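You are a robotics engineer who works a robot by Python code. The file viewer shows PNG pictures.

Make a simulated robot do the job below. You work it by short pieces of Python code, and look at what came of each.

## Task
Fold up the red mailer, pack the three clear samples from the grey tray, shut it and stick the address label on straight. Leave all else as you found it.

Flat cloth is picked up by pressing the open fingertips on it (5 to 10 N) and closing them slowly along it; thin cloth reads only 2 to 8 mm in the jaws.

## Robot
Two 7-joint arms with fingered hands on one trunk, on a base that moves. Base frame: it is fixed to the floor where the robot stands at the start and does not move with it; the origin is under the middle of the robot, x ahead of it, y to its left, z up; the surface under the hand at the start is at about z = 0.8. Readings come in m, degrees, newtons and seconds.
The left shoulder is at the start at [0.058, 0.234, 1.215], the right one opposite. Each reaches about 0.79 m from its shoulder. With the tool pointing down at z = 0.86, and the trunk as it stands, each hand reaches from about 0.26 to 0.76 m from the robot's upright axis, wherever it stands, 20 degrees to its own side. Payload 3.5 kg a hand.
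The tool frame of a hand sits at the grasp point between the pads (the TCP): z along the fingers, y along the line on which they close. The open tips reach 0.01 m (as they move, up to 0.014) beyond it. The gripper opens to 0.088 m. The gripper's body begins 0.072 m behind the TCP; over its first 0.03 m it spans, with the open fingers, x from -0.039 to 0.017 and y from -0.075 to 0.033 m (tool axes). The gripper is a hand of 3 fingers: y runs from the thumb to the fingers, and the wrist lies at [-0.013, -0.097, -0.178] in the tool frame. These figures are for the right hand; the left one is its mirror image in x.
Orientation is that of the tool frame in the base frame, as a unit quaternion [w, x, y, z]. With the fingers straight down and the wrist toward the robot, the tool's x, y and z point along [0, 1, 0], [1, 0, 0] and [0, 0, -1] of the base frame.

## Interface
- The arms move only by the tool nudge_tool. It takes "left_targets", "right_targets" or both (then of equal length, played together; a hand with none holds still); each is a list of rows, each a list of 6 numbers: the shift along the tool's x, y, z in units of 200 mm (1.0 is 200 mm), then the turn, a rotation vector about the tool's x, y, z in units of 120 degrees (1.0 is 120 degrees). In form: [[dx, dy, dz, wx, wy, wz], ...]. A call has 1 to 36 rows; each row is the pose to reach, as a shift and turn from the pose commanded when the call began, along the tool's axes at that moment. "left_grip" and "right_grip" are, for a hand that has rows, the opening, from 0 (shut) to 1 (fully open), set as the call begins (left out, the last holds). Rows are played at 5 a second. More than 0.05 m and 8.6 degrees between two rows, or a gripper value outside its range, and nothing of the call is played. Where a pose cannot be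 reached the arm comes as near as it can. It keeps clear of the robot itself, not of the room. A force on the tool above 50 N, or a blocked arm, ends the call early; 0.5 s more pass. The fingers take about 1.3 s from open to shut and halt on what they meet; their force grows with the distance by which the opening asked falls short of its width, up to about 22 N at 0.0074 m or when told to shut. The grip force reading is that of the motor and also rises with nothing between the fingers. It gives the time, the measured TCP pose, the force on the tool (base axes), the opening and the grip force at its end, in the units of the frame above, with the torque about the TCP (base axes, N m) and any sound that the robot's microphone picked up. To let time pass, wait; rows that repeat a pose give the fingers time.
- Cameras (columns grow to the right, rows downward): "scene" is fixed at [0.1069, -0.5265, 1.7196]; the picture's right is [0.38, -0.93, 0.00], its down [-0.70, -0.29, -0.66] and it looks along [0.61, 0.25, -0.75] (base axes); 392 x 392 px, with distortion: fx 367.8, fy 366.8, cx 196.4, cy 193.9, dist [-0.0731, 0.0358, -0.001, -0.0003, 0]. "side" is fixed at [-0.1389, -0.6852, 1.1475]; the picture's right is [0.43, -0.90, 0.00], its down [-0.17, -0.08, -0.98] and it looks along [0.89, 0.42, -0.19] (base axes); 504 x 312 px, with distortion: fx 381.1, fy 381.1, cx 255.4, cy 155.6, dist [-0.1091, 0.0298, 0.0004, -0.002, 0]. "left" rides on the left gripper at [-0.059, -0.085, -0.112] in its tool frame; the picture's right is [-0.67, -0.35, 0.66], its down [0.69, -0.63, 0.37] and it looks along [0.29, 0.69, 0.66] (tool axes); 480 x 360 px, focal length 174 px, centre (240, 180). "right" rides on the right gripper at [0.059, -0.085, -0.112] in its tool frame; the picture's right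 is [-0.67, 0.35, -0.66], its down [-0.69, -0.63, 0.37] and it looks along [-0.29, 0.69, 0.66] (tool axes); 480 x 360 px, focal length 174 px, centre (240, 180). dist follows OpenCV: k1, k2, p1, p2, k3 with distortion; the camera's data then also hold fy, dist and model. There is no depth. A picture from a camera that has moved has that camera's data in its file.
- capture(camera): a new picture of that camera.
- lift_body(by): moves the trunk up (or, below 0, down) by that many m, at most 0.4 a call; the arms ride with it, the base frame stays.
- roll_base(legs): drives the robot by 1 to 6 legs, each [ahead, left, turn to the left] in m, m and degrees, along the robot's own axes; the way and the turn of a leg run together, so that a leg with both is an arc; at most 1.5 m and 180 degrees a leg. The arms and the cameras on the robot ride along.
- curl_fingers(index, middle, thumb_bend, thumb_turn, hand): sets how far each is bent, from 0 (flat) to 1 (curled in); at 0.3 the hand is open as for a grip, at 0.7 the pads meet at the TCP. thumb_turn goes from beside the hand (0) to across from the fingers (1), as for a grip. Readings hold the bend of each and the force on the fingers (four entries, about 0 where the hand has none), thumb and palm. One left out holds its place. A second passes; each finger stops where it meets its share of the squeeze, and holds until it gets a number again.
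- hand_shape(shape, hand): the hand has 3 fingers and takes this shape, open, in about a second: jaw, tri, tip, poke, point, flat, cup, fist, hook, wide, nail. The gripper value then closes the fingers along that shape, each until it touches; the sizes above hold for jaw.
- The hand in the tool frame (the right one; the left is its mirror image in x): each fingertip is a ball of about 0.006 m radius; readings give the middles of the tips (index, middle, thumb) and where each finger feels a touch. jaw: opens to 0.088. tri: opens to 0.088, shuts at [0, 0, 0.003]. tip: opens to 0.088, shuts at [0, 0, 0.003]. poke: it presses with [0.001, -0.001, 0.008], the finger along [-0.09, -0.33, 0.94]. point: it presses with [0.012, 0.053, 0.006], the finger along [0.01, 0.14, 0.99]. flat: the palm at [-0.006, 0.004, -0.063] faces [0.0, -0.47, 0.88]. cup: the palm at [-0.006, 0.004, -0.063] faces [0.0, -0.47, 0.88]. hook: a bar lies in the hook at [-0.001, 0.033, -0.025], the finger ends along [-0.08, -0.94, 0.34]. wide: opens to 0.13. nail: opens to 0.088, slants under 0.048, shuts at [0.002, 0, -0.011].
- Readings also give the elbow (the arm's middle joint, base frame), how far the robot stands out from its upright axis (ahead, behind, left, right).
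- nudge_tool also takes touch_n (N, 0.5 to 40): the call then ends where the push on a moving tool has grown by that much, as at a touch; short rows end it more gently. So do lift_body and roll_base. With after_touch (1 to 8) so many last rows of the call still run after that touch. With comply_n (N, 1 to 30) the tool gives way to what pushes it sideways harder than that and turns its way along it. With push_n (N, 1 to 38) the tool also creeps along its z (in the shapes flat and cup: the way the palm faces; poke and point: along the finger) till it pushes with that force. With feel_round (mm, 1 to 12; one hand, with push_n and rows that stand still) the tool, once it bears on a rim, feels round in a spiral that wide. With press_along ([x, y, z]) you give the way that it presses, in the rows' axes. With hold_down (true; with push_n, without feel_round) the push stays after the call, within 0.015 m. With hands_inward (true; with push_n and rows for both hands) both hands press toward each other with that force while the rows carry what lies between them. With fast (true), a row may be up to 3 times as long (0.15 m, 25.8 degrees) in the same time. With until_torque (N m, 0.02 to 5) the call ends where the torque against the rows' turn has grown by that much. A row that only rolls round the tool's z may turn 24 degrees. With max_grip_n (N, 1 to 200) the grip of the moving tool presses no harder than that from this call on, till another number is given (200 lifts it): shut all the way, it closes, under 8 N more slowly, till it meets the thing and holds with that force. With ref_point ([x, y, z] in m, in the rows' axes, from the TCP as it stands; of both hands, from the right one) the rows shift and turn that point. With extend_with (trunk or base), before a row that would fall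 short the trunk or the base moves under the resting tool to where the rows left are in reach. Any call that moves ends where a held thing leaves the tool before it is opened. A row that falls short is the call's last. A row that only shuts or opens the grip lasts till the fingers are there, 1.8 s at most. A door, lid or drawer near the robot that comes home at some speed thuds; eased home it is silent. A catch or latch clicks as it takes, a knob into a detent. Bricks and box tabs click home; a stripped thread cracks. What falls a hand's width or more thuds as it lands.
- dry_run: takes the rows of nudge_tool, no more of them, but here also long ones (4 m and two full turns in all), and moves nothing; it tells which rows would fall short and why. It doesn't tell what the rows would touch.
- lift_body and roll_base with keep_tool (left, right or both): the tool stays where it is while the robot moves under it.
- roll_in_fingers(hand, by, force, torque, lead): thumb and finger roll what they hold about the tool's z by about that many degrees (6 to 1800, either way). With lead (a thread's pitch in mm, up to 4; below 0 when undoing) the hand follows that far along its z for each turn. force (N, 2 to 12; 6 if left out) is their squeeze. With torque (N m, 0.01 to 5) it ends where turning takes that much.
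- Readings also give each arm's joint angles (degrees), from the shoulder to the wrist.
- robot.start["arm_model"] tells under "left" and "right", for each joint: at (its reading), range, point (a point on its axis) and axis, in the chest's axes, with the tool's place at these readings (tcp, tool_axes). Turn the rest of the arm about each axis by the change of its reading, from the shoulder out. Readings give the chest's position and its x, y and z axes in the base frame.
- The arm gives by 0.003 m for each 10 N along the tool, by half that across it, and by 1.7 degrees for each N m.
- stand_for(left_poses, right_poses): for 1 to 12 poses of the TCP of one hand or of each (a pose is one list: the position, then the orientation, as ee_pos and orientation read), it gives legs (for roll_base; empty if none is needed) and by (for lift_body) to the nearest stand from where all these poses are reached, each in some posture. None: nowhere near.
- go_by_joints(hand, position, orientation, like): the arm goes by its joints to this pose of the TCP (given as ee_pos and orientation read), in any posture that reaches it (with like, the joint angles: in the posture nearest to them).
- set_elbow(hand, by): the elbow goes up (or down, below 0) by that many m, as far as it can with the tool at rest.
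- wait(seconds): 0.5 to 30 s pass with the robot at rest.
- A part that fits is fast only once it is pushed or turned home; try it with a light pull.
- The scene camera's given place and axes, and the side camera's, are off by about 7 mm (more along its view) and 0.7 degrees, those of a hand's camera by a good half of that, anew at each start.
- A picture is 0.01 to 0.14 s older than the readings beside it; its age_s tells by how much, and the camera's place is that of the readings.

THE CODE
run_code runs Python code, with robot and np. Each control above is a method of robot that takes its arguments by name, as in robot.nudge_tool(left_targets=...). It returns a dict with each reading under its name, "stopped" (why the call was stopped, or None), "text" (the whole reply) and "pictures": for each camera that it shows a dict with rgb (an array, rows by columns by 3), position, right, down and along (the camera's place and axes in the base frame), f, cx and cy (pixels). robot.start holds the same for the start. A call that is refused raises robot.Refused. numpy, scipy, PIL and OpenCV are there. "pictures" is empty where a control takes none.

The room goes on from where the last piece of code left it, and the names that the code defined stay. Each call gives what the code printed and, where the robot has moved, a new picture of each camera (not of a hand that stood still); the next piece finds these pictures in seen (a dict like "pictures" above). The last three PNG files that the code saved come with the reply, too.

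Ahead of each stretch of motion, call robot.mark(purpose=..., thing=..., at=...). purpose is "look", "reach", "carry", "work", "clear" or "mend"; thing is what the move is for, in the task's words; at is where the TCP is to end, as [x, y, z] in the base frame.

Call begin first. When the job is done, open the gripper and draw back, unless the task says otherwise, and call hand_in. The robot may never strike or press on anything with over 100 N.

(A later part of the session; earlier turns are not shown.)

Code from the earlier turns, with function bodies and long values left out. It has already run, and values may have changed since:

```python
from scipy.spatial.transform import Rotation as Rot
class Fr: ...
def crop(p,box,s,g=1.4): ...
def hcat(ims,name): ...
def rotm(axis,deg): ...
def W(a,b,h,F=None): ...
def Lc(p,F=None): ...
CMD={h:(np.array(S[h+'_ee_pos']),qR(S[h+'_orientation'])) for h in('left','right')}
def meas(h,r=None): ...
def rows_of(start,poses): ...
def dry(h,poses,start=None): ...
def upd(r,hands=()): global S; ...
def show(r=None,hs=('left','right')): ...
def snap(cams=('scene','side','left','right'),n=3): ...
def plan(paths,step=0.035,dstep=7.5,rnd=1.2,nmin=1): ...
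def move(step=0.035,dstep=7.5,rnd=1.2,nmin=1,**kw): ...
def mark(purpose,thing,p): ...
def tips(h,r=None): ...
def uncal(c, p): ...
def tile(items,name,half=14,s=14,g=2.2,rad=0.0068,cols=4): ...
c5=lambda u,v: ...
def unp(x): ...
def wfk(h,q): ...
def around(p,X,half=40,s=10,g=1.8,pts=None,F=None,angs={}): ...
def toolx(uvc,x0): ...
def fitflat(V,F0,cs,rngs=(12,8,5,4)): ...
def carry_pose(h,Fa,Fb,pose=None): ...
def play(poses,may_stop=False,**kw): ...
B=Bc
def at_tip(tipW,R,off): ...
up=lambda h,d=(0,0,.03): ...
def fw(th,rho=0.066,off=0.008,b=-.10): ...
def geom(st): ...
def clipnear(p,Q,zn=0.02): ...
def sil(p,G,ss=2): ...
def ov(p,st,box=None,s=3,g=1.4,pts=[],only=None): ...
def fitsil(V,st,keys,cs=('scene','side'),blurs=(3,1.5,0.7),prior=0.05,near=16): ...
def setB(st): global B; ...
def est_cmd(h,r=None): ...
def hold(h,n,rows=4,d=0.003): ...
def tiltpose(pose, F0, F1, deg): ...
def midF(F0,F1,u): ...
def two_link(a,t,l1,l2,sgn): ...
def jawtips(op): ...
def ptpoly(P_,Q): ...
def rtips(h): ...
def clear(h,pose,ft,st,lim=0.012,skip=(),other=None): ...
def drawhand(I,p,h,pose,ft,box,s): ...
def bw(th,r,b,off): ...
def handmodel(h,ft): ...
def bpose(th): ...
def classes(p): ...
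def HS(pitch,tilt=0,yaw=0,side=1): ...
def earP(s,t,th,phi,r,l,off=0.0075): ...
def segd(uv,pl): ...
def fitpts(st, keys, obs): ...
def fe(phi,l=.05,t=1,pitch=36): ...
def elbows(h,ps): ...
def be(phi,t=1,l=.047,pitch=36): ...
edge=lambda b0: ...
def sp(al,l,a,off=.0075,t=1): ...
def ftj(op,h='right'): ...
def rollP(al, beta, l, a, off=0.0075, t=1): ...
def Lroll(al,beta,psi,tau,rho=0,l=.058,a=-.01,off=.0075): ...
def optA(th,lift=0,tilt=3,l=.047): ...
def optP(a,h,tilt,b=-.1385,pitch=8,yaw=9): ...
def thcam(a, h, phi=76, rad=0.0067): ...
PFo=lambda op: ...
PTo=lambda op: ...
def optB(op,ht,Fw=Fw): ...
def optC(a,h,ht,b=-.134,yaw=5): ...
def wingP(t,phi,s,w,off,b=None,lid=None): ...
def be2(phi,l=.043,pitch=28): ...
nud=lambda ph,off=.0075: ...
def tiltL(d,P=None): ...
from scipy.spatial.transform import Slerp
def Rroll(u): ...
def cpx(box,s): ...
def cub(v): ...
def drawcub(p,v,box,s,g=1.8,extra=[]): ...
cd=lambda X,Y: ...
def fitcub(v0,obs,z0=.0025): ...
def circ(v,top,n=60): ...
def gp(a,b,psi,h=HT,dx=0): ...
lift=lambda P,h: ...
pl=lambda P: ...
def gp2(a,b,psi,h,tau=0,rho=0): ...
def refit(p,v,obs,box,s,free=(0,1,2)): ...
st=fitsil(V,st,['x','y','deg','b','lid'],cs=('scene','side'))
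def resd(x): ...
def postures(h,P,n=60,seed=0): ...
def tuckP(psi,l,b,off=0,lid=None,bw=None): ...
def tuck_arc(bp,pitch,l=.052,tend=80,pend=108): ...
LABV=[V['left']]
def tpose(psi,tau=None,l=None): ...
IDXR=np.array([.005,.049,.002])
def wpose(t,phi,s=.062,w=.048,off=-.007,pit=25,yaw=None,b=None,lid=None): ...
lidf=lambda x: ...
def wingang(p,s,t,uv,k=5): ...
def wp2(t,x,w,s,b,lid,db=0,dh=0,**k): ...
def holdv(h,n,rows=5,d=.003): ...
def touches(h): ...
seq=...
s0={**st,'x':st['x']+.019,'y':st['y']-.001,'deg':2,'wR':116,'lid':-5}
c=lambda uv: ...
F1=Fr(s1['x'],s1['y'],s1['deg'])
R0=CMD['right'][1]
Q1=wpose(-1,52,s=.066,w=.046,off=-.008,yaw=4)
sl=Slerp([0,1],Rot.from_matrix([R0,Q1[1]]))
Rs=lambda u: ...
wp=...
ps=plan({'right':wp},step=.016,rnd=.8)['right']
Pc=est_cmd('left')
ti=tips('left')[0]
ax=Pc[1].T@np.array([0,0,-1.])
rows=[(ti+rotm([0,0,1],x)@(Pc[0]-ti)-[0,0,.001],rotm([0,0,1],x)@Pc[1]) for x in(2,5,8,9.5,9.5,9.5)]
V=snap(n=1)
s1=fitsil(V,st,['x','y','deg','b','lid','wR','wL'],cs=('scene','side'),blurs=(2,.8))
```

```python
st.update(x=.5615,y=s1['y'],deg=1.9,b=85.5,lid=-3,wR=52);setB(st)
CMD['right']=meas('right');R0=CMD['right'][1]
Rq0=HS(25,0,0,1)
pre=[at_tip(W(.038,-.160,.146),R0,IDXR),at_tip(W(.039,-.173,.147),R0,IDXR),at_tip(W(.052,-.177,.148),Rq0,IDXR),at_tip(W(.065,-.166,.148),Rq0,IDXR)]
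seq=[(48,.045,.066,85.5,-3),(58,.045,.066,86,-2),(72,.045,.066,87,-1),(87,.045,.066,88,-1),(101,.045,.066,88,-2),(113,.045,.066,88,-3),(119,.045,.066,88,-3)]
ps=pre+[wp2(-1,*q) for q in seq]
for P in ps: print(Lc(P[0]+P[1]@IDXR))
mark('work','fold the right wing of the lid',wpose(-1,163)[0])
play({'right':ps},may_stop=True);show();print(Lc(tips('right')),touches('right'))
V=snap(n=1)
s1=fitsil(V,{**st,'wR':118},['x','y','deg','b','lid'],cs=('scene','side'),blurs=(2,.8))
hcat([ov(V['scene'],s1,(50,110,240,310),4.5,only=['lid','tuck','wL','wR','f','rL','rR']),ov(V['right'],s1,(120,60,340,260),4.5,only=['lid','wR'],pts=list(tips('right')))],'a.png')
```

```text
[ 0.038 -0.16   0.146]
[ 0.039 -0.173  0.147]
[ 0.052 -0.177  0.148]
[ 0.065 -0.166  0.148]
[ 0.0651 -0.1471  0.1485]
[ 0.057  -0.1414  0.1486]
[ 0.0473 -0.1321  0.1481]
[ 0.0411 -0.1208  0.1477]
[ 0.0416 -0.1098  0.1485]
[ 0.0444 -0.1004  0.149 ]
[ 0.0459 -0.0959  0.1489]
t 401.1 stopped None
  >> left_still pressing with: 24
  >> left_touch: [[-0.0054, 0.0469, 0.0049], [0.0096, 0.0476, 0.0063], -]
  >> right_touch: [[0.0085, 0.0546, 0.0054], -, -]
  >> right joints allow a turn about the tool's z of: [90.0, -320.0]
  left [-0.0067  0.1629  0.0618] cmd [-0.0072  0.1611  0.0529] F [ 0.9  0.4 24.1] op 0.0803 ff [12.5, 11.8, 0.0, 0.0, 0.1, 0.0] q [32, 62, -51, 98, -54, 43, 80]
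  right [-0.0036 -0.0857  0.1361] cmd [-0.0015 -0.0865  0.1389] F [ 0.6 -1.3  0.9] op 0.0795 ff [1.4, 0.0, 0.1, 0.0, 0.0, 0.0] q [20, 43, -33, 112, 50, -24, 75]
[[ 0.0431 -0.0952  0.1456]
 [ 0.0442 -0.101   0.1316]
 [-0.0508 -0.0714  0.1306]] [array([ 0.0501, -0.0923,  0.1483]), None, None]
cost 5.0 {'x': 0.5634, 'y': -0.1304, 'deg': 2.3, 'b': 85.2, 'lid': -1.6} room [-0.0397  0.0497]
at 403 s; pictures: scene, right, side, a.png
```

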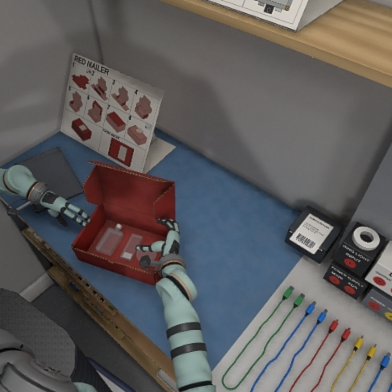

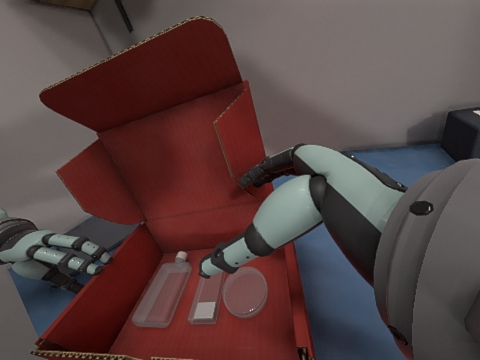

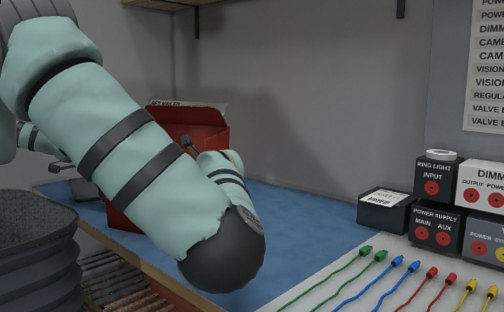

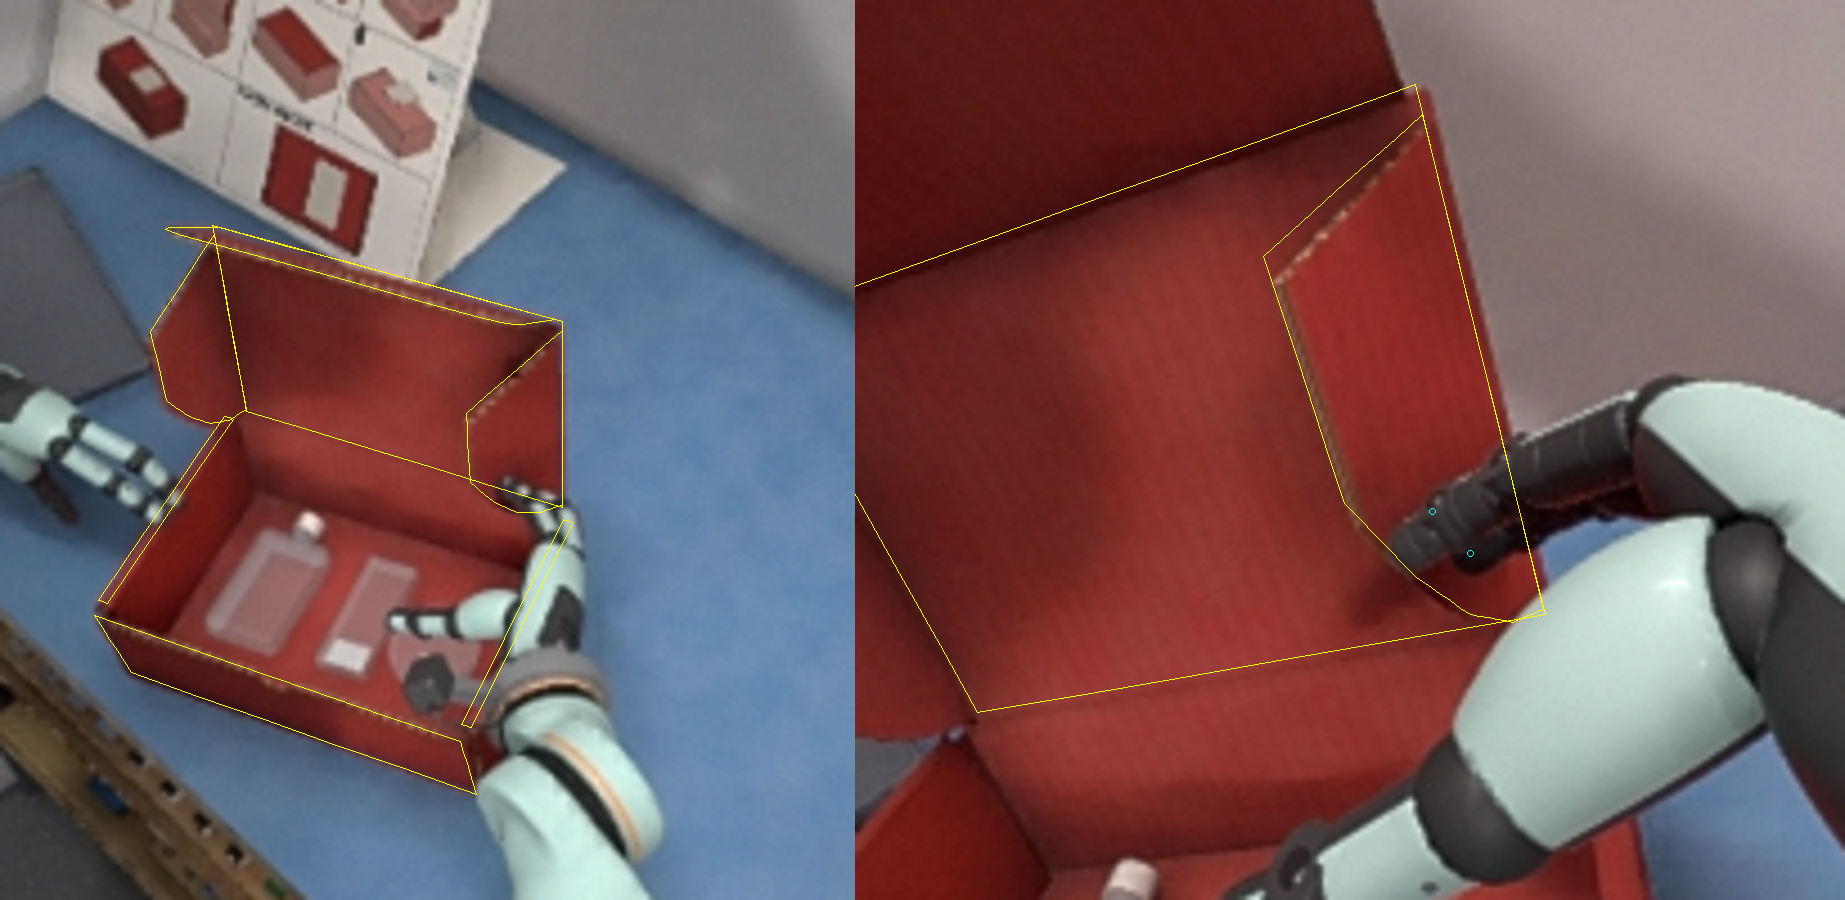

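```python
CMD['right']=meas('right')
seq=[(124,.046,.064,86,-2),(133,.046,.064,85.5,-2.5),(143,.046,.064,85.5,-3),(152,.046,.064,85.5,-4),(157,.046,.064,85.5,-4.5)]
ps=[wp2(-1,*q,db=-.001) for q in seq]
for P in ps: print(Lc(P[0]+P[1]@IDXR))
play({'right':ps},may_stop=True);show();print(Lc(tips('right')),touches('right'))
V=snap(n=1)
s1=fitsil(V,{**st,'wR':155,'lid':-5},['x','y','deg','b','lid'],cs=('scene','side'),blurs=(2,.8))
hcat([ov(V['scene'],s1,(50,110,240,310),4.5,only=['lid','tuck','wL','wR','f','rL','rR']),ov(V['right'],s1,(120,60,340,260),4.5,only=['lid','wR'],pts=list(tips('right')))],'a.png')
```

```text
[ 0.0504 -0.0908  0.1473]
[ 0.056  -0.0845  0.1474]
[ 0.0618 -0.0784  0.147 ]
[ 0.0685 -0.0737  0.1465]
[ 0.0724 -0.0715  0.1461]
t 407.2 stopped None
  >> left_still pressing with: 24
  >> left_touch: [[-0.0049, 0.0471, 0.0048], [0.0094, 0.0484, 0.0057], -]
  >> right_touch: [-, [-0.0059, 0.0518, 0.0093], -]
  >> right joints allow a turn about the tool's z of: [80.0, -300.0]
  left [-0.0068  0.1639  0.0601] cmd [-0.0072  0.1611  0.0529] F [ 0.3 -0.3 23.9] op 0.0803 ff [13.8, 10.1, 0.0, 0.0, 0.0, 0.0] q [32, 62, -51, 98, -54, 43, 80]
  right [ 0.0291 -0.0519  0.1341] cmd [ 0.0279 -0.0549  0.1329] F [-1.7 -1.4  0. ] op 0.081 ff [0.0, 1.5, 0.1, 0.0, 0.0, 0.0] q [15, 23, -26, 108, 32, -30, 77]
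[[ 0.0733 -0.0676  0.1467]
 [ 0.0734 -0.0739  0.134 ]
 [-0.0148 -0.0305  0.1252]] [None, array([ 0.0794, -0.0684,  0.1353]), None]
cost 5.6 {'x': 0.5623, 'y': -0.1324, 'deg': 3.3, 'b': 85.8, 'lid': -6.3} room [-0.0402  0.0475]
at 410 s; pictures: scene, right, side, a.png
```

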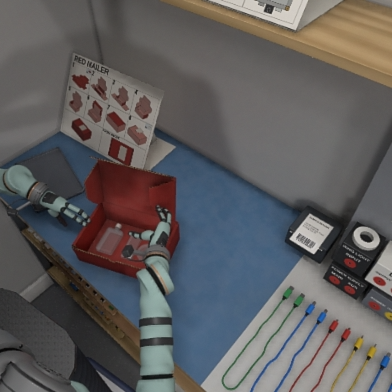

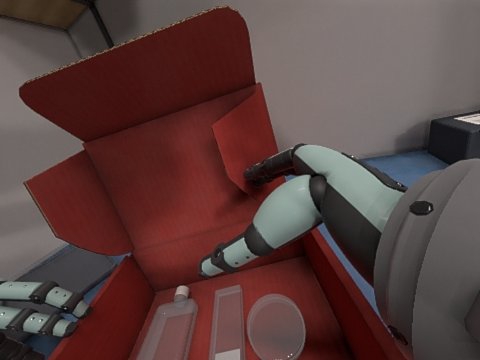

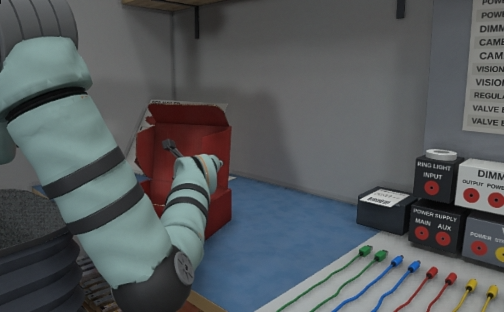

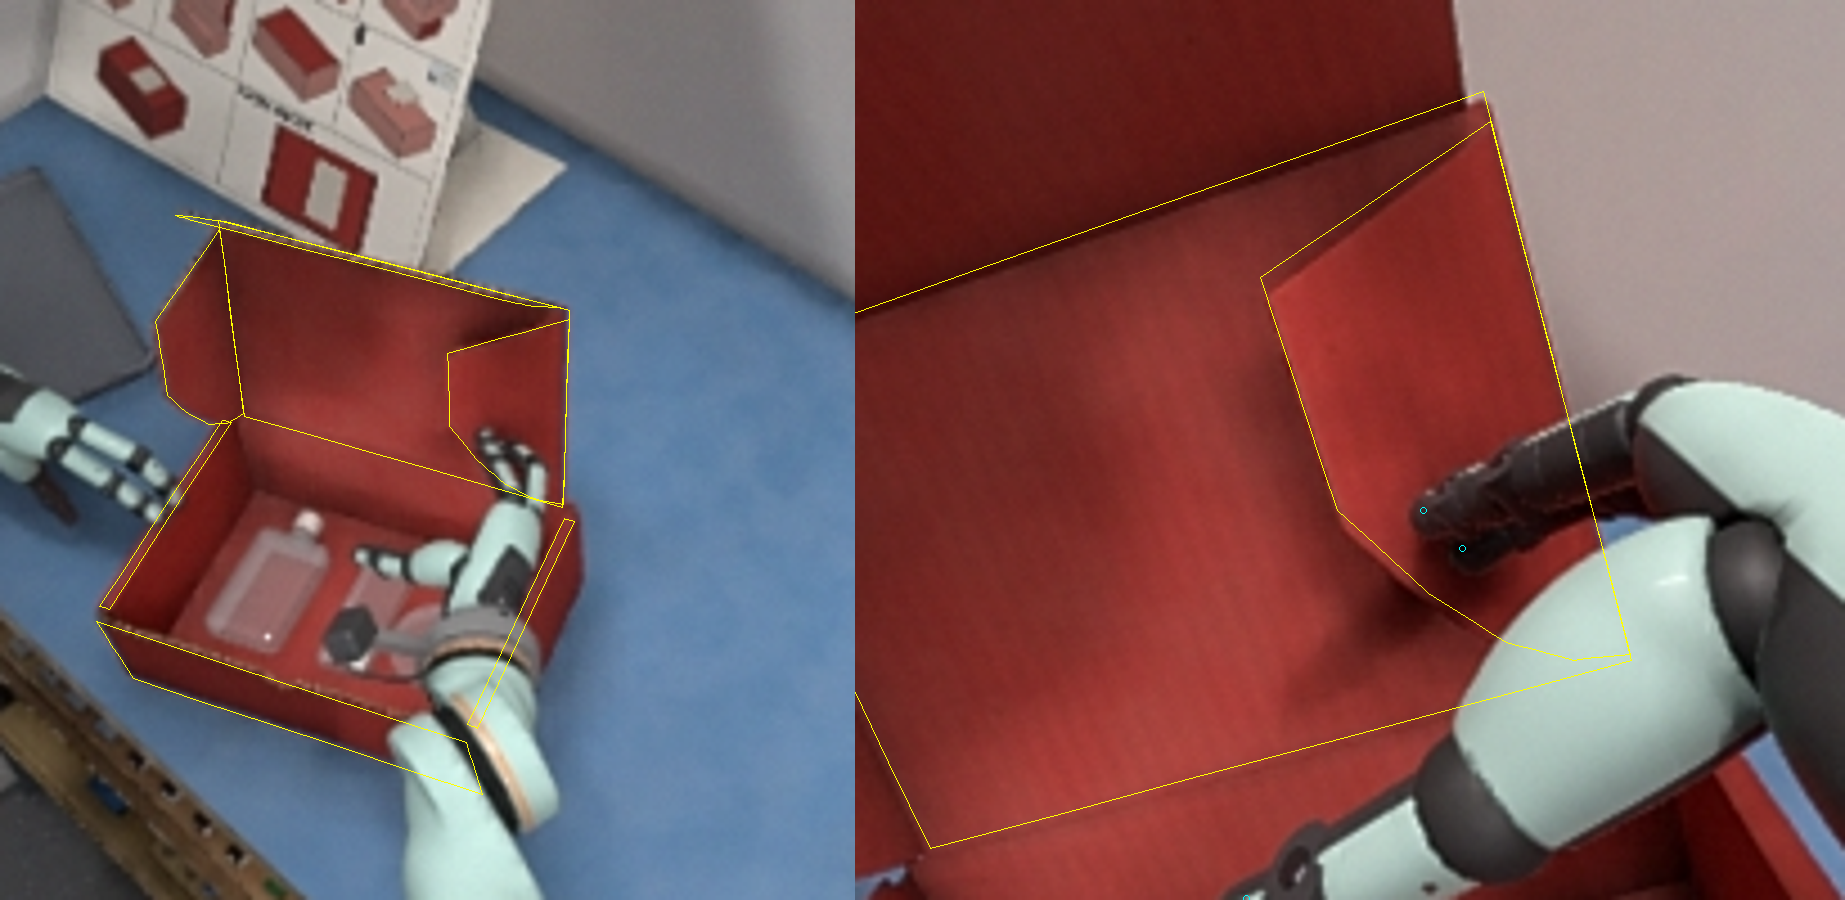

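```python
def liddist(s,X):
    G_=geom(s)['lid'];n=np.cross(G_[1]-G_[0],G_[3]-G_[0]);n/=np.linalg.norm(n);return (X-G_[0])@n
print(liddist(s1,tips('right')))
P=CMD['right']
play({'right':[(P[0]+B.v(d),P[1]) for d in([.004,.0005,0],[.008,.001,0],[.0105,.001,0])]},may_stop=True);show();print(Lc(tips('right')),touches('right'))
V=snap(n=1)
s1=fitsil(V,{**s1,'wR':170},['x','y','deg','b','lid'],cs=('scene','side'),blurs=(2,.8))
print(liddist(s1,tips('right')))
hcat([ov(V['scene'],s1,(50,110,240,310),4.5,only=['lid','tuck','wL','f','rL','rR']),ov(V['right'],s1,(120,60,340,260),4.5,only=['lid'],pts=list(tips('right')))],'a.png')
```

```text
[0.02633332 0.02405644 0.10808432]
t 413.0 stopped None
  >> left_still pressing with: 24
  >> left_touch: [[-0.0059, 0.0472, 0.0051], [0.0091, 0.0493, 0.0058], -]
  >> right_touch: [-, [-0.0107, 0.0516, 0.0103], -]
  >> right joints allow a turn about the tool's z of: [90.0, -300.0]
  left [-0.0068  0.164   0.06  ] cmd [-0.0072  0.1611  0.0529] F [ 0.4  0.3 23.7] op 0.0808 ff [13.1, 10.5, 0.0, 0.0, 0.0, 0.0] q [32, 62, -51, 98, -54, 43, 80]
  right [ 0.0386 -0.0524  0.1337] cmd [ 0.0384 -0.0539  0.1329] F [-1.5 -0.1  0.2] op 0.0804 ff [0.0, 1.9, 0.0, 0.0, 0.1, 0.1] q [17, 23, -26, 106, 32, -29, 76]
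[[ 0.0828 -0.068   0.1463]
 [ 0.0825 -0.0736  0.1337]
 [-0.0053 -0.0311  0.1248]] [None, array([ 0.0892, -0.0699,  0.1301]), None]
cost 3.6 {'x': 0.5644, 'y': -0.1319, 'deg': 4.1, 'b': 86.4, 'lid': -7.6} room [-0.0383  0.0485]
[0.02004211 0.01811743 0.10089427]
at 415 s; pictures: scene, right, side, a.png
```

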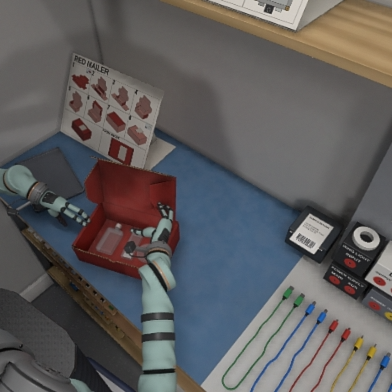

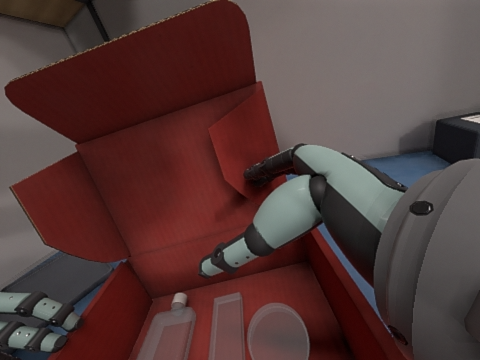

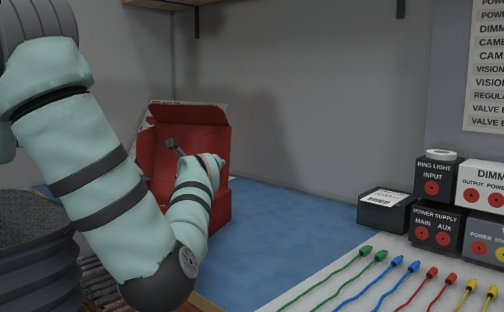

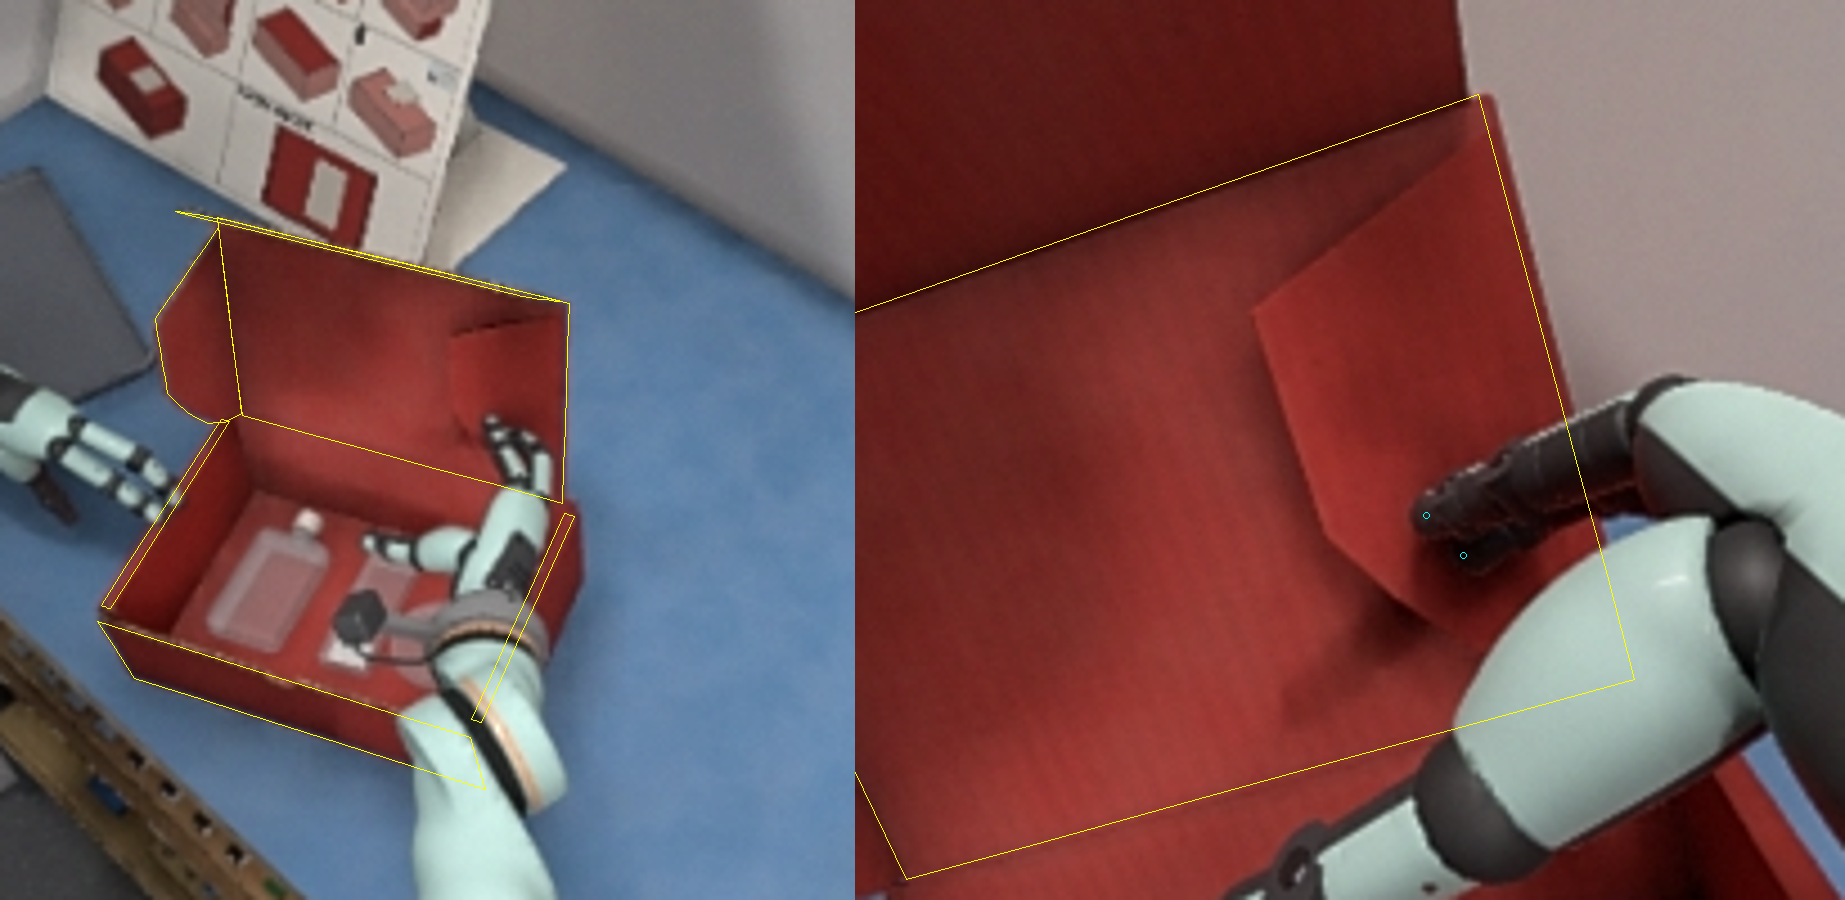

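```python
st.update(x=.5635,y=-.132,deg=3.7,b=85.6,lid=-3.5);setB(st)
CMD['right']=meas('right')
ps=[wp2(-1,x,.046,.064,85.6,l) for x,l in ((152,-6),(134,-4.5),(114,-4),(94,-3.5),(78,-3.5),(68,-3.5))]
mark('clear','right wing of the lid',ps[-1][0])
play({'right':ps});show();print(Lc(tips('right')))
V=snap(n=2)
s1=fitsil(V,{**st,'wR':88},['x','y','deg','b','lid','wL','tuck'],cs=('scene','side'),blurs=(2,.8))
hcat([ov(V['scene'],s1,(50,110,240,310),4.5,only=['lid','tuck','wL','wR','f','rL','rR']),ov(V['right'],s1,(20,40,380,360),2.8,only=['lid','tuck','wL','wR','rL','rR'],pts=list(tips('right'))+list(tips('left')))],'a.png')
crop(V['right'],(190,70,300,240),7).save('b.png')
```

```text
t 418.3 stopped None
  >> left_still pressing with: 24
  >> left_touch: [[-0.005, 0.0467, 0.0054], [0.0081, 0.0481, 0.0063], -]
  >> right joints allow a turn about the tool's z of: [50.0, -110.0]
  left [-0.0037  0.163   0.06  ] cmd [-0.0042  0.1607  0.0529] F [ 0.5 -0.2 24.2] op 0.0804 ff [13.3, 10.4, 0.1, 0.0, 0.1, 0.0] q [32, 62, -51, 98, -54, 43, 80]
  right [ 0.0075 -0.1323  0.1432] cmd [ 0.0053 -0.1353  0.1427] F [-0.4  0.4 -0.5] op 0.0812 ff [0.0, 0.1, 0.1, 0.1, 0.0, 0.0] q [71, 66, -98, 98, 52, 23, 86]
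[[ 0.0557 -0.1318  0.1483]
 [ 0.0576 -0.1365  0.1354]
 [-0.0418 -0.1272  0.1417]]
cost 2.0 {'x': 0.5653, 'y': -0.1316, 'deg': 3.8, 'b': 86.6, 'lid': -3.8, 'wL': 85.7, 'tuck': 52.7} room [-0.0376  0.0491]
at 423 s; pictures: scene, right, side, a.png, b.png
```

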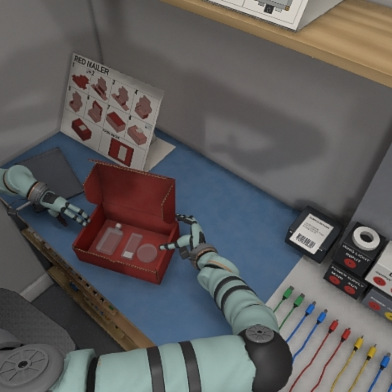

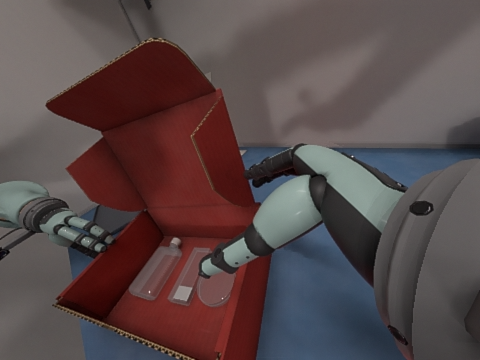

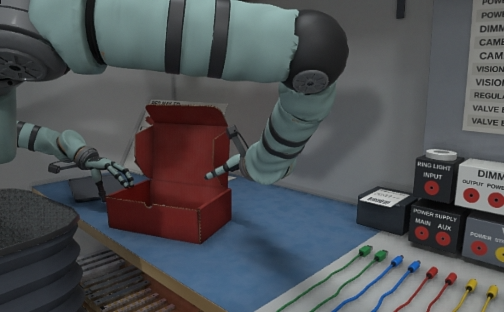

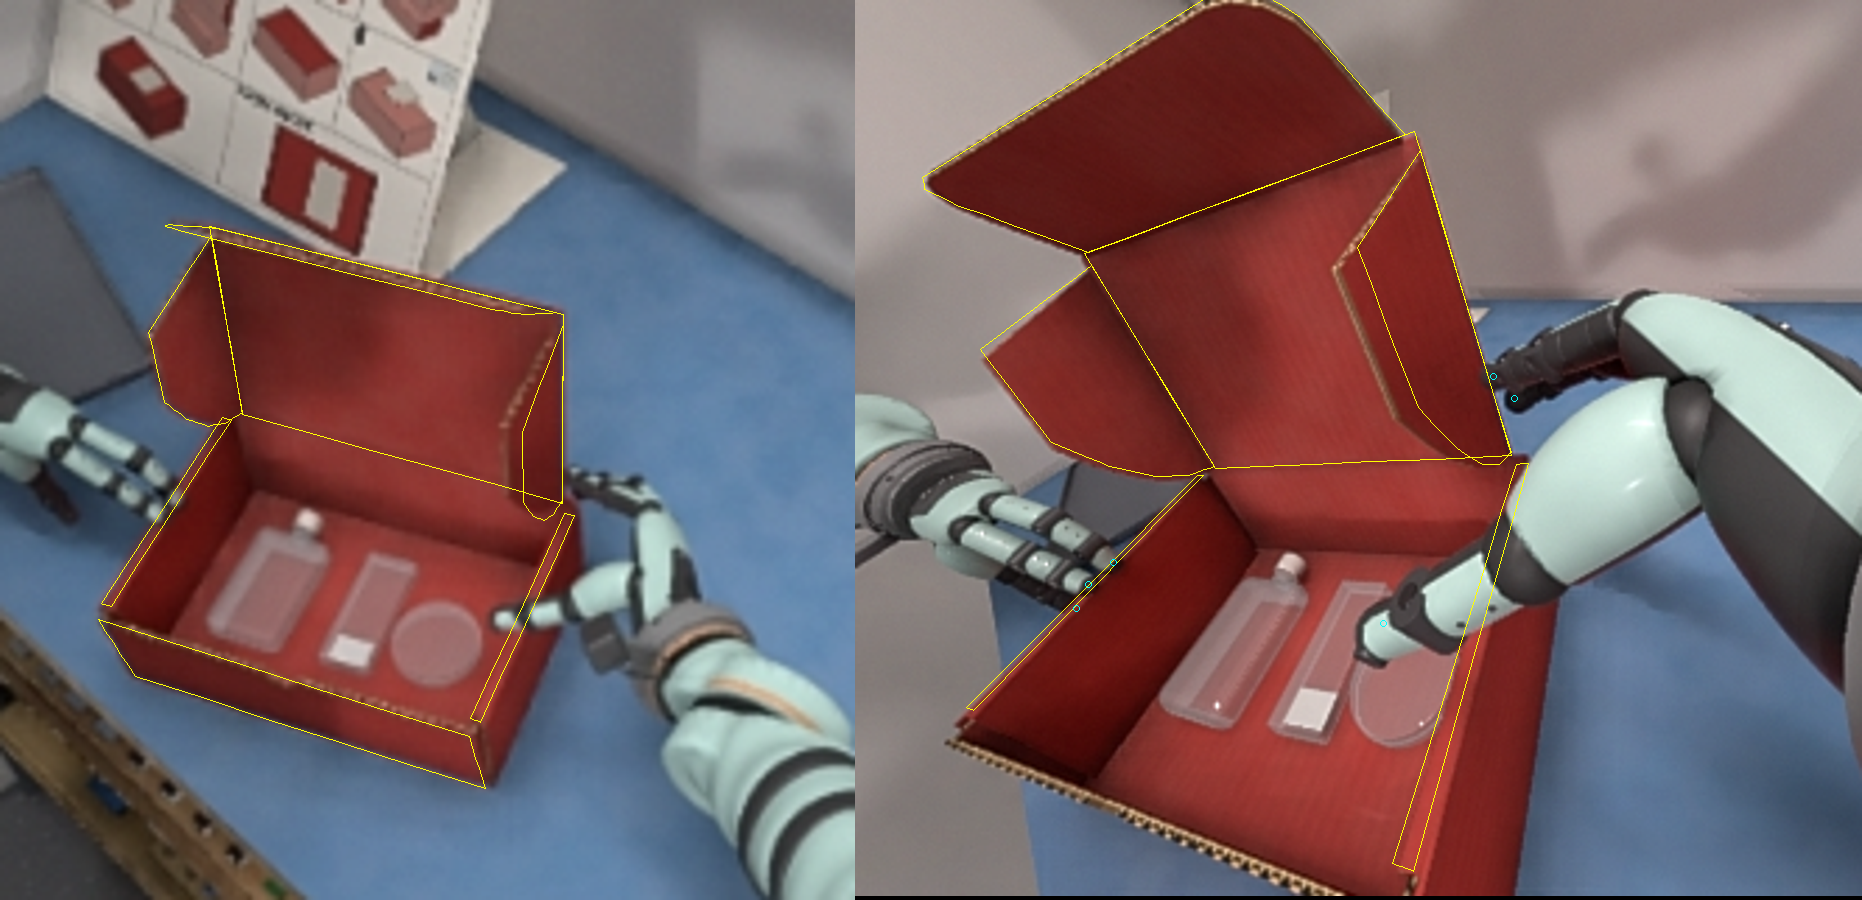

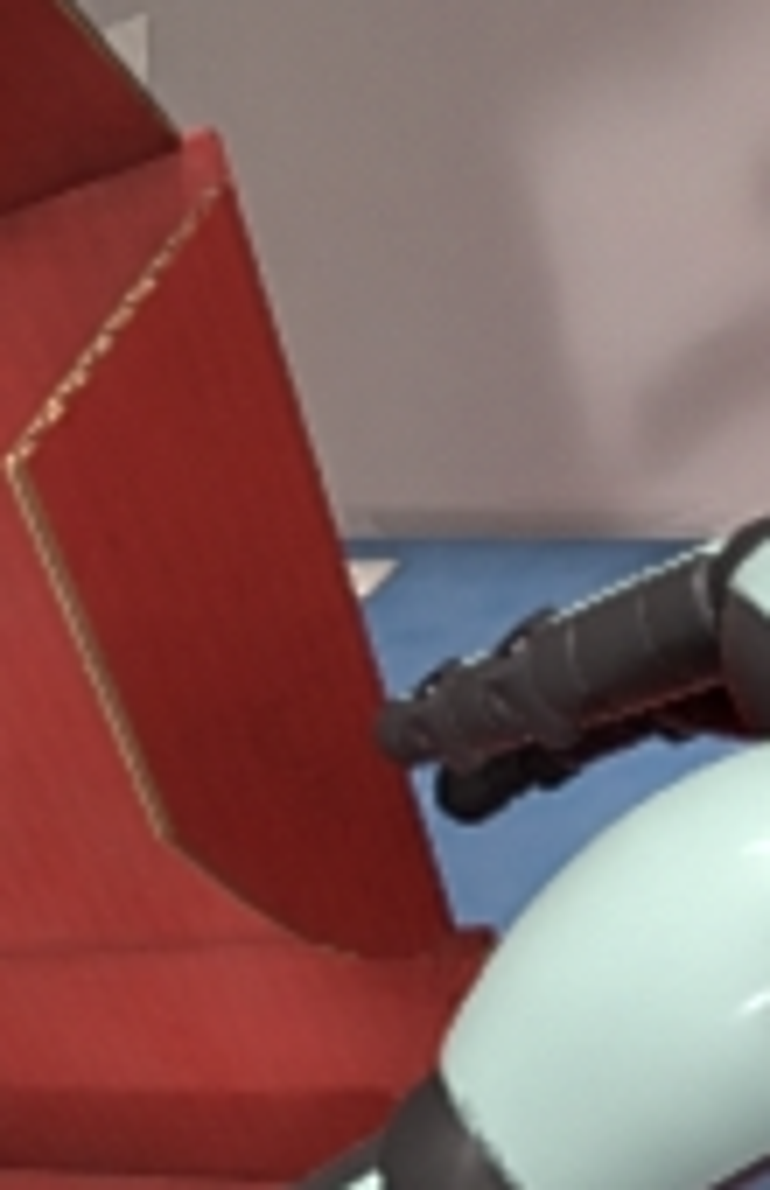

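```python
st.update(x=.5648,y=-.1316,deg=3.8,b=86,lid=-3.4,wR=97,wL=86,tuck=53);setB(st)
THR=np.array([0,-.0495,.001]);othL=(meas('left'),rtips('left'))
def cpose(al,psi,tau,pit=75,bc=.04,bw=86,off=-.0065,l=None):
    sg=al+psi-tau
    l=.053-.005*np.radians(sg-131) if l is None else l
    return at_tip(tuckP(psi,l,bc,off,lid=al-bw,bw=bw),HS(pit,-tau,0,1),THR)
seqA=[(82.6,53,4),(83.5,62,4),(85,73,4),(88,83,5),(94,89,5),(102,91,6),(111,92,7),(119,93,8),(126,94,9)]
seqB=[(133,96,10),(140,99,11),(146,102,12),(149,102,12)]
seqC=[(153,102,12),(157,102,12),(160,102,12)]
CMD['right']=meas('right');R0=CMD['right'][1]
for pit in(90,72,55):
    S0=cpose(*seqA[0],pit=pit,off=-.018);sl=Slerp([0,1],Rot.from_matrix([R0,S0[1]]));Rs=lambda u:sl(u).as_matrix()
    wp=[(W(.02,-.165,.18),Rs(.15)),(W(.085,-.165,.27),Rs(.55)),(W(.128,-.10,.305),Rs(.85)),(S0[0]+B.v([0,-.03,.008]),S0[1]),S0]
    ps=plan({'right':wp},step=.032,rnd=.9)['right'];al=seqA+seqB+seqC;cs=[cpose(*q,pit=pit) for q in al]
    print(pit,dry('right',wp+cs)['text'][:150]);E=elbows('right',ps+cs)
    if pit==72:
        for P,e in zip(ps,E): print('  ',Lc(P[0]),clear('right',P,ftj(.088),st,.016,other=othL),e[1].round())
    for q,P,e in list(zip(al,cs,E[len(ps):]))[::(1 if pit==72 else 5)]:
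        print('  ',q,Lc(P[0]),clear('right',P,ftj(.088),{**st,'lid':q[0]-86,'tuck':q[1]},.012,other=othL),e[1].round(),Lc(e[0]).round(2))
```

```text
90 right hand would fall short: row 3, 4, 5, 6, 7, 8, 9, 10, 11 (row 3: joint 3, 7 at its end (1 is at the shoulder); short by 0.028 m and 7.0 degrees; a
   (82.6, 53, 4) [0.121  0.04   0.2797] {'thumb/tuck': 11, 'thumbtip/tuck': -3} [ 141.   14. -146.   88.   17.   -3.  171.] [-0.22 -0.09  0.61]
   (102, 91, 6) [0.0534 0.04   0.2331] {'thumbtip/tuck': -2} [ 147.    8. -144.   98.   74.  -19.  132.] [-0.24 -0.04  0.62]
   (140, 99, 11) [-0.0143  0.04    0.1549] {'thumbtip/tuck': -2} [ 135.   10. -134.  114.   52.  -53.  167.] [-0.2  -0.07  0.57]
   (160, 102, 12) [-0.0253  0.04    0.1025] {'thumbtip/f': 9, 'thenar/lid': 11, 'thumb/lid': 9, 'indextip/lid': 0, 'middletip/lid': 0, 'thenar/tuck': 11, 'thumb/tuck': 7, 'thumbtip/tuck': -1} [ 123.    8. -133.  112.   50.  -65.  171.] [-0.17 -0.09  0.52]
72 every row is in reach
right fingertips at the last pose, as now bent (base frame): [[0.582, -0.089, 0.912], [0.586, -0.102, 0.907], [0.486, -0.1, 0.89
   [ 0.0109 -0.1439  0.1561] {} [  75.   68. -101.   98.   49.   23.   90.]
   [ 0.0211 -0.1587  0.1781] {} [  83.   69. -107.   98.   46.   21.   96.]
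   [ 0.0355 -0.1648  0.2014] {} [  92.   69. -114.   97.   43.   19.  103.]
   [ 0.0529 -0.165   0.2255] {} [ 102.   66. -121.   96.   40.   17.  110.]
   [ 0.0703 -0.1647  0.2495] {} [ 112.   62. -129.   93.   37.   17.  117.]
   [ 0.0869 -0.1569  0.2696] {} [ 120.   57. -136.   91.   36.   17.  122.]
   [ 0.1024 -0.1388  0.2841] {} [ 125.   50. -141.   89.   36.   16.  127.]
   [ 0.1169 -0.1159  0.2959] {'thumbtip/tuck': 9} [ 130.   42. -145.   86.   36.   16.  132.]
   [ 0.1259 -0.0904  0.3021] {} [ 133.   37. -146.   84.   29.   14.  144.]
   [ 0.1284 -0.0617  0.3018] {} [ 134.   32. -146.   84.   23.   12.  153.]
   [ 0.1286 -0.0321  0.2993] {} [ 136.   27. -146.   83.   18.   10.  163.]
   [ 0.1289 -0.0025  0.2963] {'thumbtip/tuck': 15} [ 137.   22. -146.   82.   14.    9.  171.]
   [0.129  0.0267 0.2913] {'thumbtip/tuck': 11} [ 138.   18. -146.   81.   18.    8.  171.]
   [0.129  0.0397 0.2878] {'thumbtip/tuck': 9} [ 138.   16. -146.   81.   20.    7.  171.]
   (82.6, 53, 4) [0.121  0.0397 0.2796] {'thumb/tuck': 10, 'thumbtip/tuck': -3} [ 139.   16. -146.   83.   22.    5.  171.] [-0.21 -0.1   0.6 ]
   (83.5, 62, 4) [0.1126 0.0397 0.2731] {'thumbtip/tuck': -3} [ 139.   15. -146.   85.   23.    3.  171.] [-0.21 -0.1   0.61]
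   (85, 73, 4) [0.103  0.0397 0.2637] {'thumbtip/tuck': -3} [ 139.   16. -145.   88.   24.    0.  171.] [-0.21 -0.1   0.61]
   (88, 83, 5) [0.0913 0.0397 0.2542] {'thumbtip/tuck': -3} [ 139.   18. -143.   92.   25.   -6.  171.] [-0.21 -0.11  0.61]
   (94, 89, 5) [0.0742 0.0397 0.2436] {'thumbtip/tuck': -2} [ 138.   19. -141.   97.   26.  -11.  171.] [-0.21 -0.12  0.61]
   (102, 91, 6) [0.0534 0.0397 0.233 ] {'thumbtip/tuck': -2} [ 137.   22. -139.  103.   28.  -19.  171.] [-0.21 -0.13  0.61]
   (111, 92, 7) [0.0321 0.0397 0.2189] {'thumbtip/tuck': -2} [ 135.   24. -136.  109.   29.  -28.  171.] [-0.21 -0.14  0.6 ]
   (119, 93, 8) [0.0155 0.0397 0.2039] {'thumbtip/tuck': -2} [ 132.   26. -133.  113.   30.  -36.  171.] [-0.2  -0.16  0.59]
   (126, 94, 9) [0.0029 0.0397 0.1892] {'thumbtip/tuck': -2} [ 128.   27. -130.  115.   31.  -43.  171.] [-0.19 -0.17  0.57]
   (133, 96, 10) [-0.0072  0.0397  0.1726] {'thumbtip/tuck': -2} [ 123.   28. -128.  117.   31.  -50.  171.] [-0.19 -0.18  0.55]
   (140, 99, 11) [-0.0143  0.0397  0.1548] {'thumbtip/tuck': -2} [ 118.   28. -127.  118.   30.  -55.  171.] [-0.18 -0.19  0.53]
   (146, 102, 12) [-0.0182  0.0397  0.1393] {'thumb/tuck': 12, 'thumbtip/tuck': -2} [ 114.   28. -126.  118.   29.  -60.  171.] [-0.17 -0.2   0.51]
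   (149, 102, 12) [-0.0205  0.0397  0.1315] {'thumb/tuck': 11, 'thumbtip/tuck': -2} [ 113.   28. -125.  118.   28.  -61.  171.] [-0.17 -0.2   0.5 ]
   (153, 102, 12) [-0.0229  0.0397  0.1211] {'indextip/lid': 10, 'middletip/lid': 8, 'thumb/tuck': 9, 'thumbtip/tuck': -1} [ 110.   27. -125.  117.   28.  -62.  171.] [-0.17 -0.2   0.49]
   (157, 102, 12) [-0.0245  0.0397  0.1104] {'thenar/lid': 11, 'thumb/lid': 11, 'indextip/lid': 5, 'middletip/lid': 2, 'thenar/tuck': 11, 'thumb/tuck': 8, 'thumbtip/tuck': -1} [ 108.   27. -125.  116.   27.  -63.  171.] [-0.16 -0.2   0.48]
   (160, 102, 12) [-0.0253  0.0397  0.1024] {'thumbtip/f': 9, 'thenar/lid': 9, 'thumb/lid': 8, 'indextip/lid': 1, 'middletip/lid': -2, 'thenar/tuck': 9, 'thumb/tuck': 7, 'thumbtip/tuck': -1} [ 107.   26. -125.  116.   26.  -64.  171.] [-0.16 -0.2   0.47]
55 every row is in reach
right fingertips at the last pose, as now bent (base frame): [[0.582, -0.089, 0.913], [0.586, -0.1, 0.905], [0.486, -0.1, 0.892]
   (82.6, 53, 4) [0.121  0.0394 0.2795] {'thumb/tuck': 8, 'thumbtip/tuck': -2} [ 125.   31. -130.   85.   43.    1.  141.] [-0.19 -0.19  0.57]
   (102, 91, 6) [0.0534 0.0394 0.2329] {'thumbtip/tuck': -2} [ 110.   43. -112.  105.   34.  -25.  144.] [-0.2  -0.27  0.51]
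   (140, 99, 11) [-0.0143  0.0394  0.1547] {'thumb/tuck': 12, 'thumbtip/tuck': -2} [  90.   45. -104.  118.   16.  -47.  153.] [-0.21 -0.31  0.42]
   (160, 102, 12) [-0.0253  0.0394  0.1023] {'thumbtip/f': 9, 'thenar/lid': 5, 'thumb/lid': 7, 'indextip/lid': 3, 'middletip/lid': -4, 'thenar/tuck': 5, 'thumb/tuck': 6, 'thumbtip/tuck': -1} [  81.   42. -104.  115.    6.  -50.  155.] [-0.21 -0.31  0.37]
at 427 s; pictures: scene, side
```

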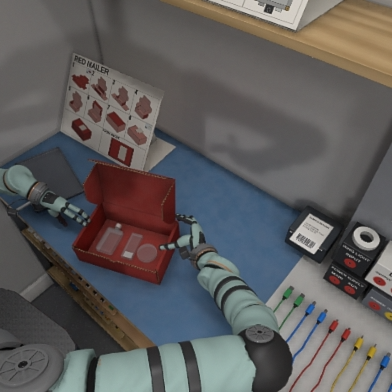

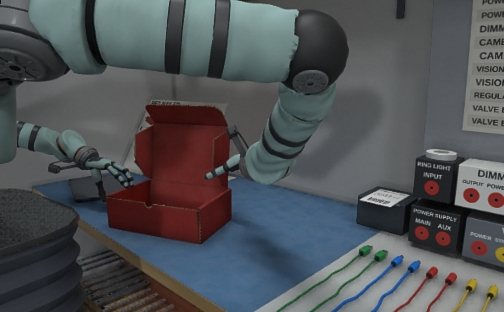

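```python
pit=58
def cpose(al,psi,tau,pit=58,bc=.036,bw=86,off=-.0065,l=None):
    sg=al+psi-tau
    l=.054-.005*np.radians(sg-120) if l is None else l
    return at_tip(tuckP(psi,l,bc,off,lid=al-bw,bw=bw),HS(pit,-tau,0,1),THR)
seqA=[(82.6,53,16),(83.5,62,16),(85,73,16),(88,83,16),(94,89,16),(102,91,16),(111,92,16),(119,93,16),(126,94,16)]
S0=cpose(*seqA[0],off=-.016);sl=Slerp([0,1],Rot.from_matrix([R0,S0[1]]));Rs=lambda u:sl(u).as_matrix()
wp=[(W(.02,-.165,.18),Rs(.15)),(W(.085,-.172,.28),Rs(.6)),(W(.13,-.11,.318),Rs(.9)),(S0[0]+B.v([.002,-.03,.010]),S0[1]),S0]
ps=plan({'right':wp},step=.032,rnd=.9)['right'];cs=[cpose(*q) for q in seqA]
E=elbows('right',ps+cs);ok=True
for P,e in zip(ps,E):
    c_=clear('right',P,ftj(.088),st,.016,other=othL);print(Lc(P[0]),c_,e[1].round());ok&=all(v>=5 for v in c_.values())
print([int(e[1][5]) for e in E[len(ps):]],dry('right',ps+cs)['text'][:100])
if ok:
    mark('reach','tuck flap, to shut the lid',cs[0][0])
    play({'right':ps});show();print(Lc(tips('right')))
    V=snap(n=1)
    hcat([ov(V['side'],st,(80,70,270,260),4.5,only=['lid','tuck','wL','wR','f','rL','rR'],pts=list(tips('right'))),ov(V['right'],st,(20,40,380,360),2.8,only=['lid','tuck','f','rL','rR'],pts=list(tips('right')))],'a.png')
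```

```text
[ 0.011  -0.1444  0.1566] {} [  74.   68. -101.   98.   50.   24.   89.]
[ 0.0215 -0.1598  0.1797] {} [  80.   70. -104.   97.   47.   23.   93.]
[ 0.036  -0.1667  0.2046] {} [  87.   70. -107.   97.   45.   21.   98.]
[ 0.0528 -0.1685  0.2305] {} [  94.   70. -111.   96.   43.   18.  102.]
[ 0.0697 -0.1703  0.2564] {} [ 101.   68. -116.   95.   40.   17.  106.]
[ 0.0863 -0.1647  0.2786] {} [ 107.   66. -120.   93.   39.   15.  110.]
[ 0.1027 -0.1476  0.295 ] {} [ 112.   62. -121.   92.   40.   12.  112.]
[ 0.1185 -0.1249  0.3082] {} [ 115.   58. -122.   90.   41.    8.  115.]
[ 0.1276 -0.099   0.315 ] {} [ 117.   54. -122.   90.   43.    3.  116.]
[ 0.1289 -0.0692  0.3142] {} [ 116.   52. -118.   91.   44.   -3.  117.]
[ 0.1281 -0.0384  0.3113] {} [ 115.   49. -114.   92.   45.  -10.  119.]
[ 0.1272 -0.0078  0.3078] {} [ 114.   46. -110.   93.   46.  -16.  121.]
[0.1258 0.0223 0.3016] {'thumbtip/tuck': 11} [ 112.   42. -107.   92.   45.  -21.  124.]
[0.1249 0.0355 0.2972] {'thumb/tuck': 15, 'thumbtip/tuck': 7} [ 112.   41. -106.   92.   45.  -23.  125.]
[-25, -27, -30, -33, -36, -41, -45, -49, -51] every row is in reach
right fingertips at the last pose, as now bent (base frame): [[0.608, -0.091, 
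t 434.1 stopped None
  >> left_still pressing with: 24
  >> left_touch: [[-0.0054, 0.0474, 0.0052], [0.0097, 0.0478, 0.0057], -]
  >> right joints allow a turn about the tool's z of: [110.0, -110.0]
  left [-0.0049  0.1631  0.0598] cmd [-0.0052  0.1604  0.0529] F [-1.5 -1.3 23.1] op 0.0804 ff [12.6, 11.0, 0.0, 0.1, 0.1, 0.1] q [32, 62, -51, 98, -54, 43, 80]
  right [0.124  0.0308 0.2983] cmd [0.1249 0.0355 0.2972] F [-0.3  0.9  0.2] op 0.0812 ff [0.0, 0.0, 0.0, 0.1, 0.0, 0.0] q [112, 42, -106, 93, 46, -23, 124]
[[0.1704 0.0366 0.3114]
 [0.1743 0.0257 0.3038]
 [0.0762 0.0317 0.2849]]
at 437 s; pictures: scene, right, side, a.png
```

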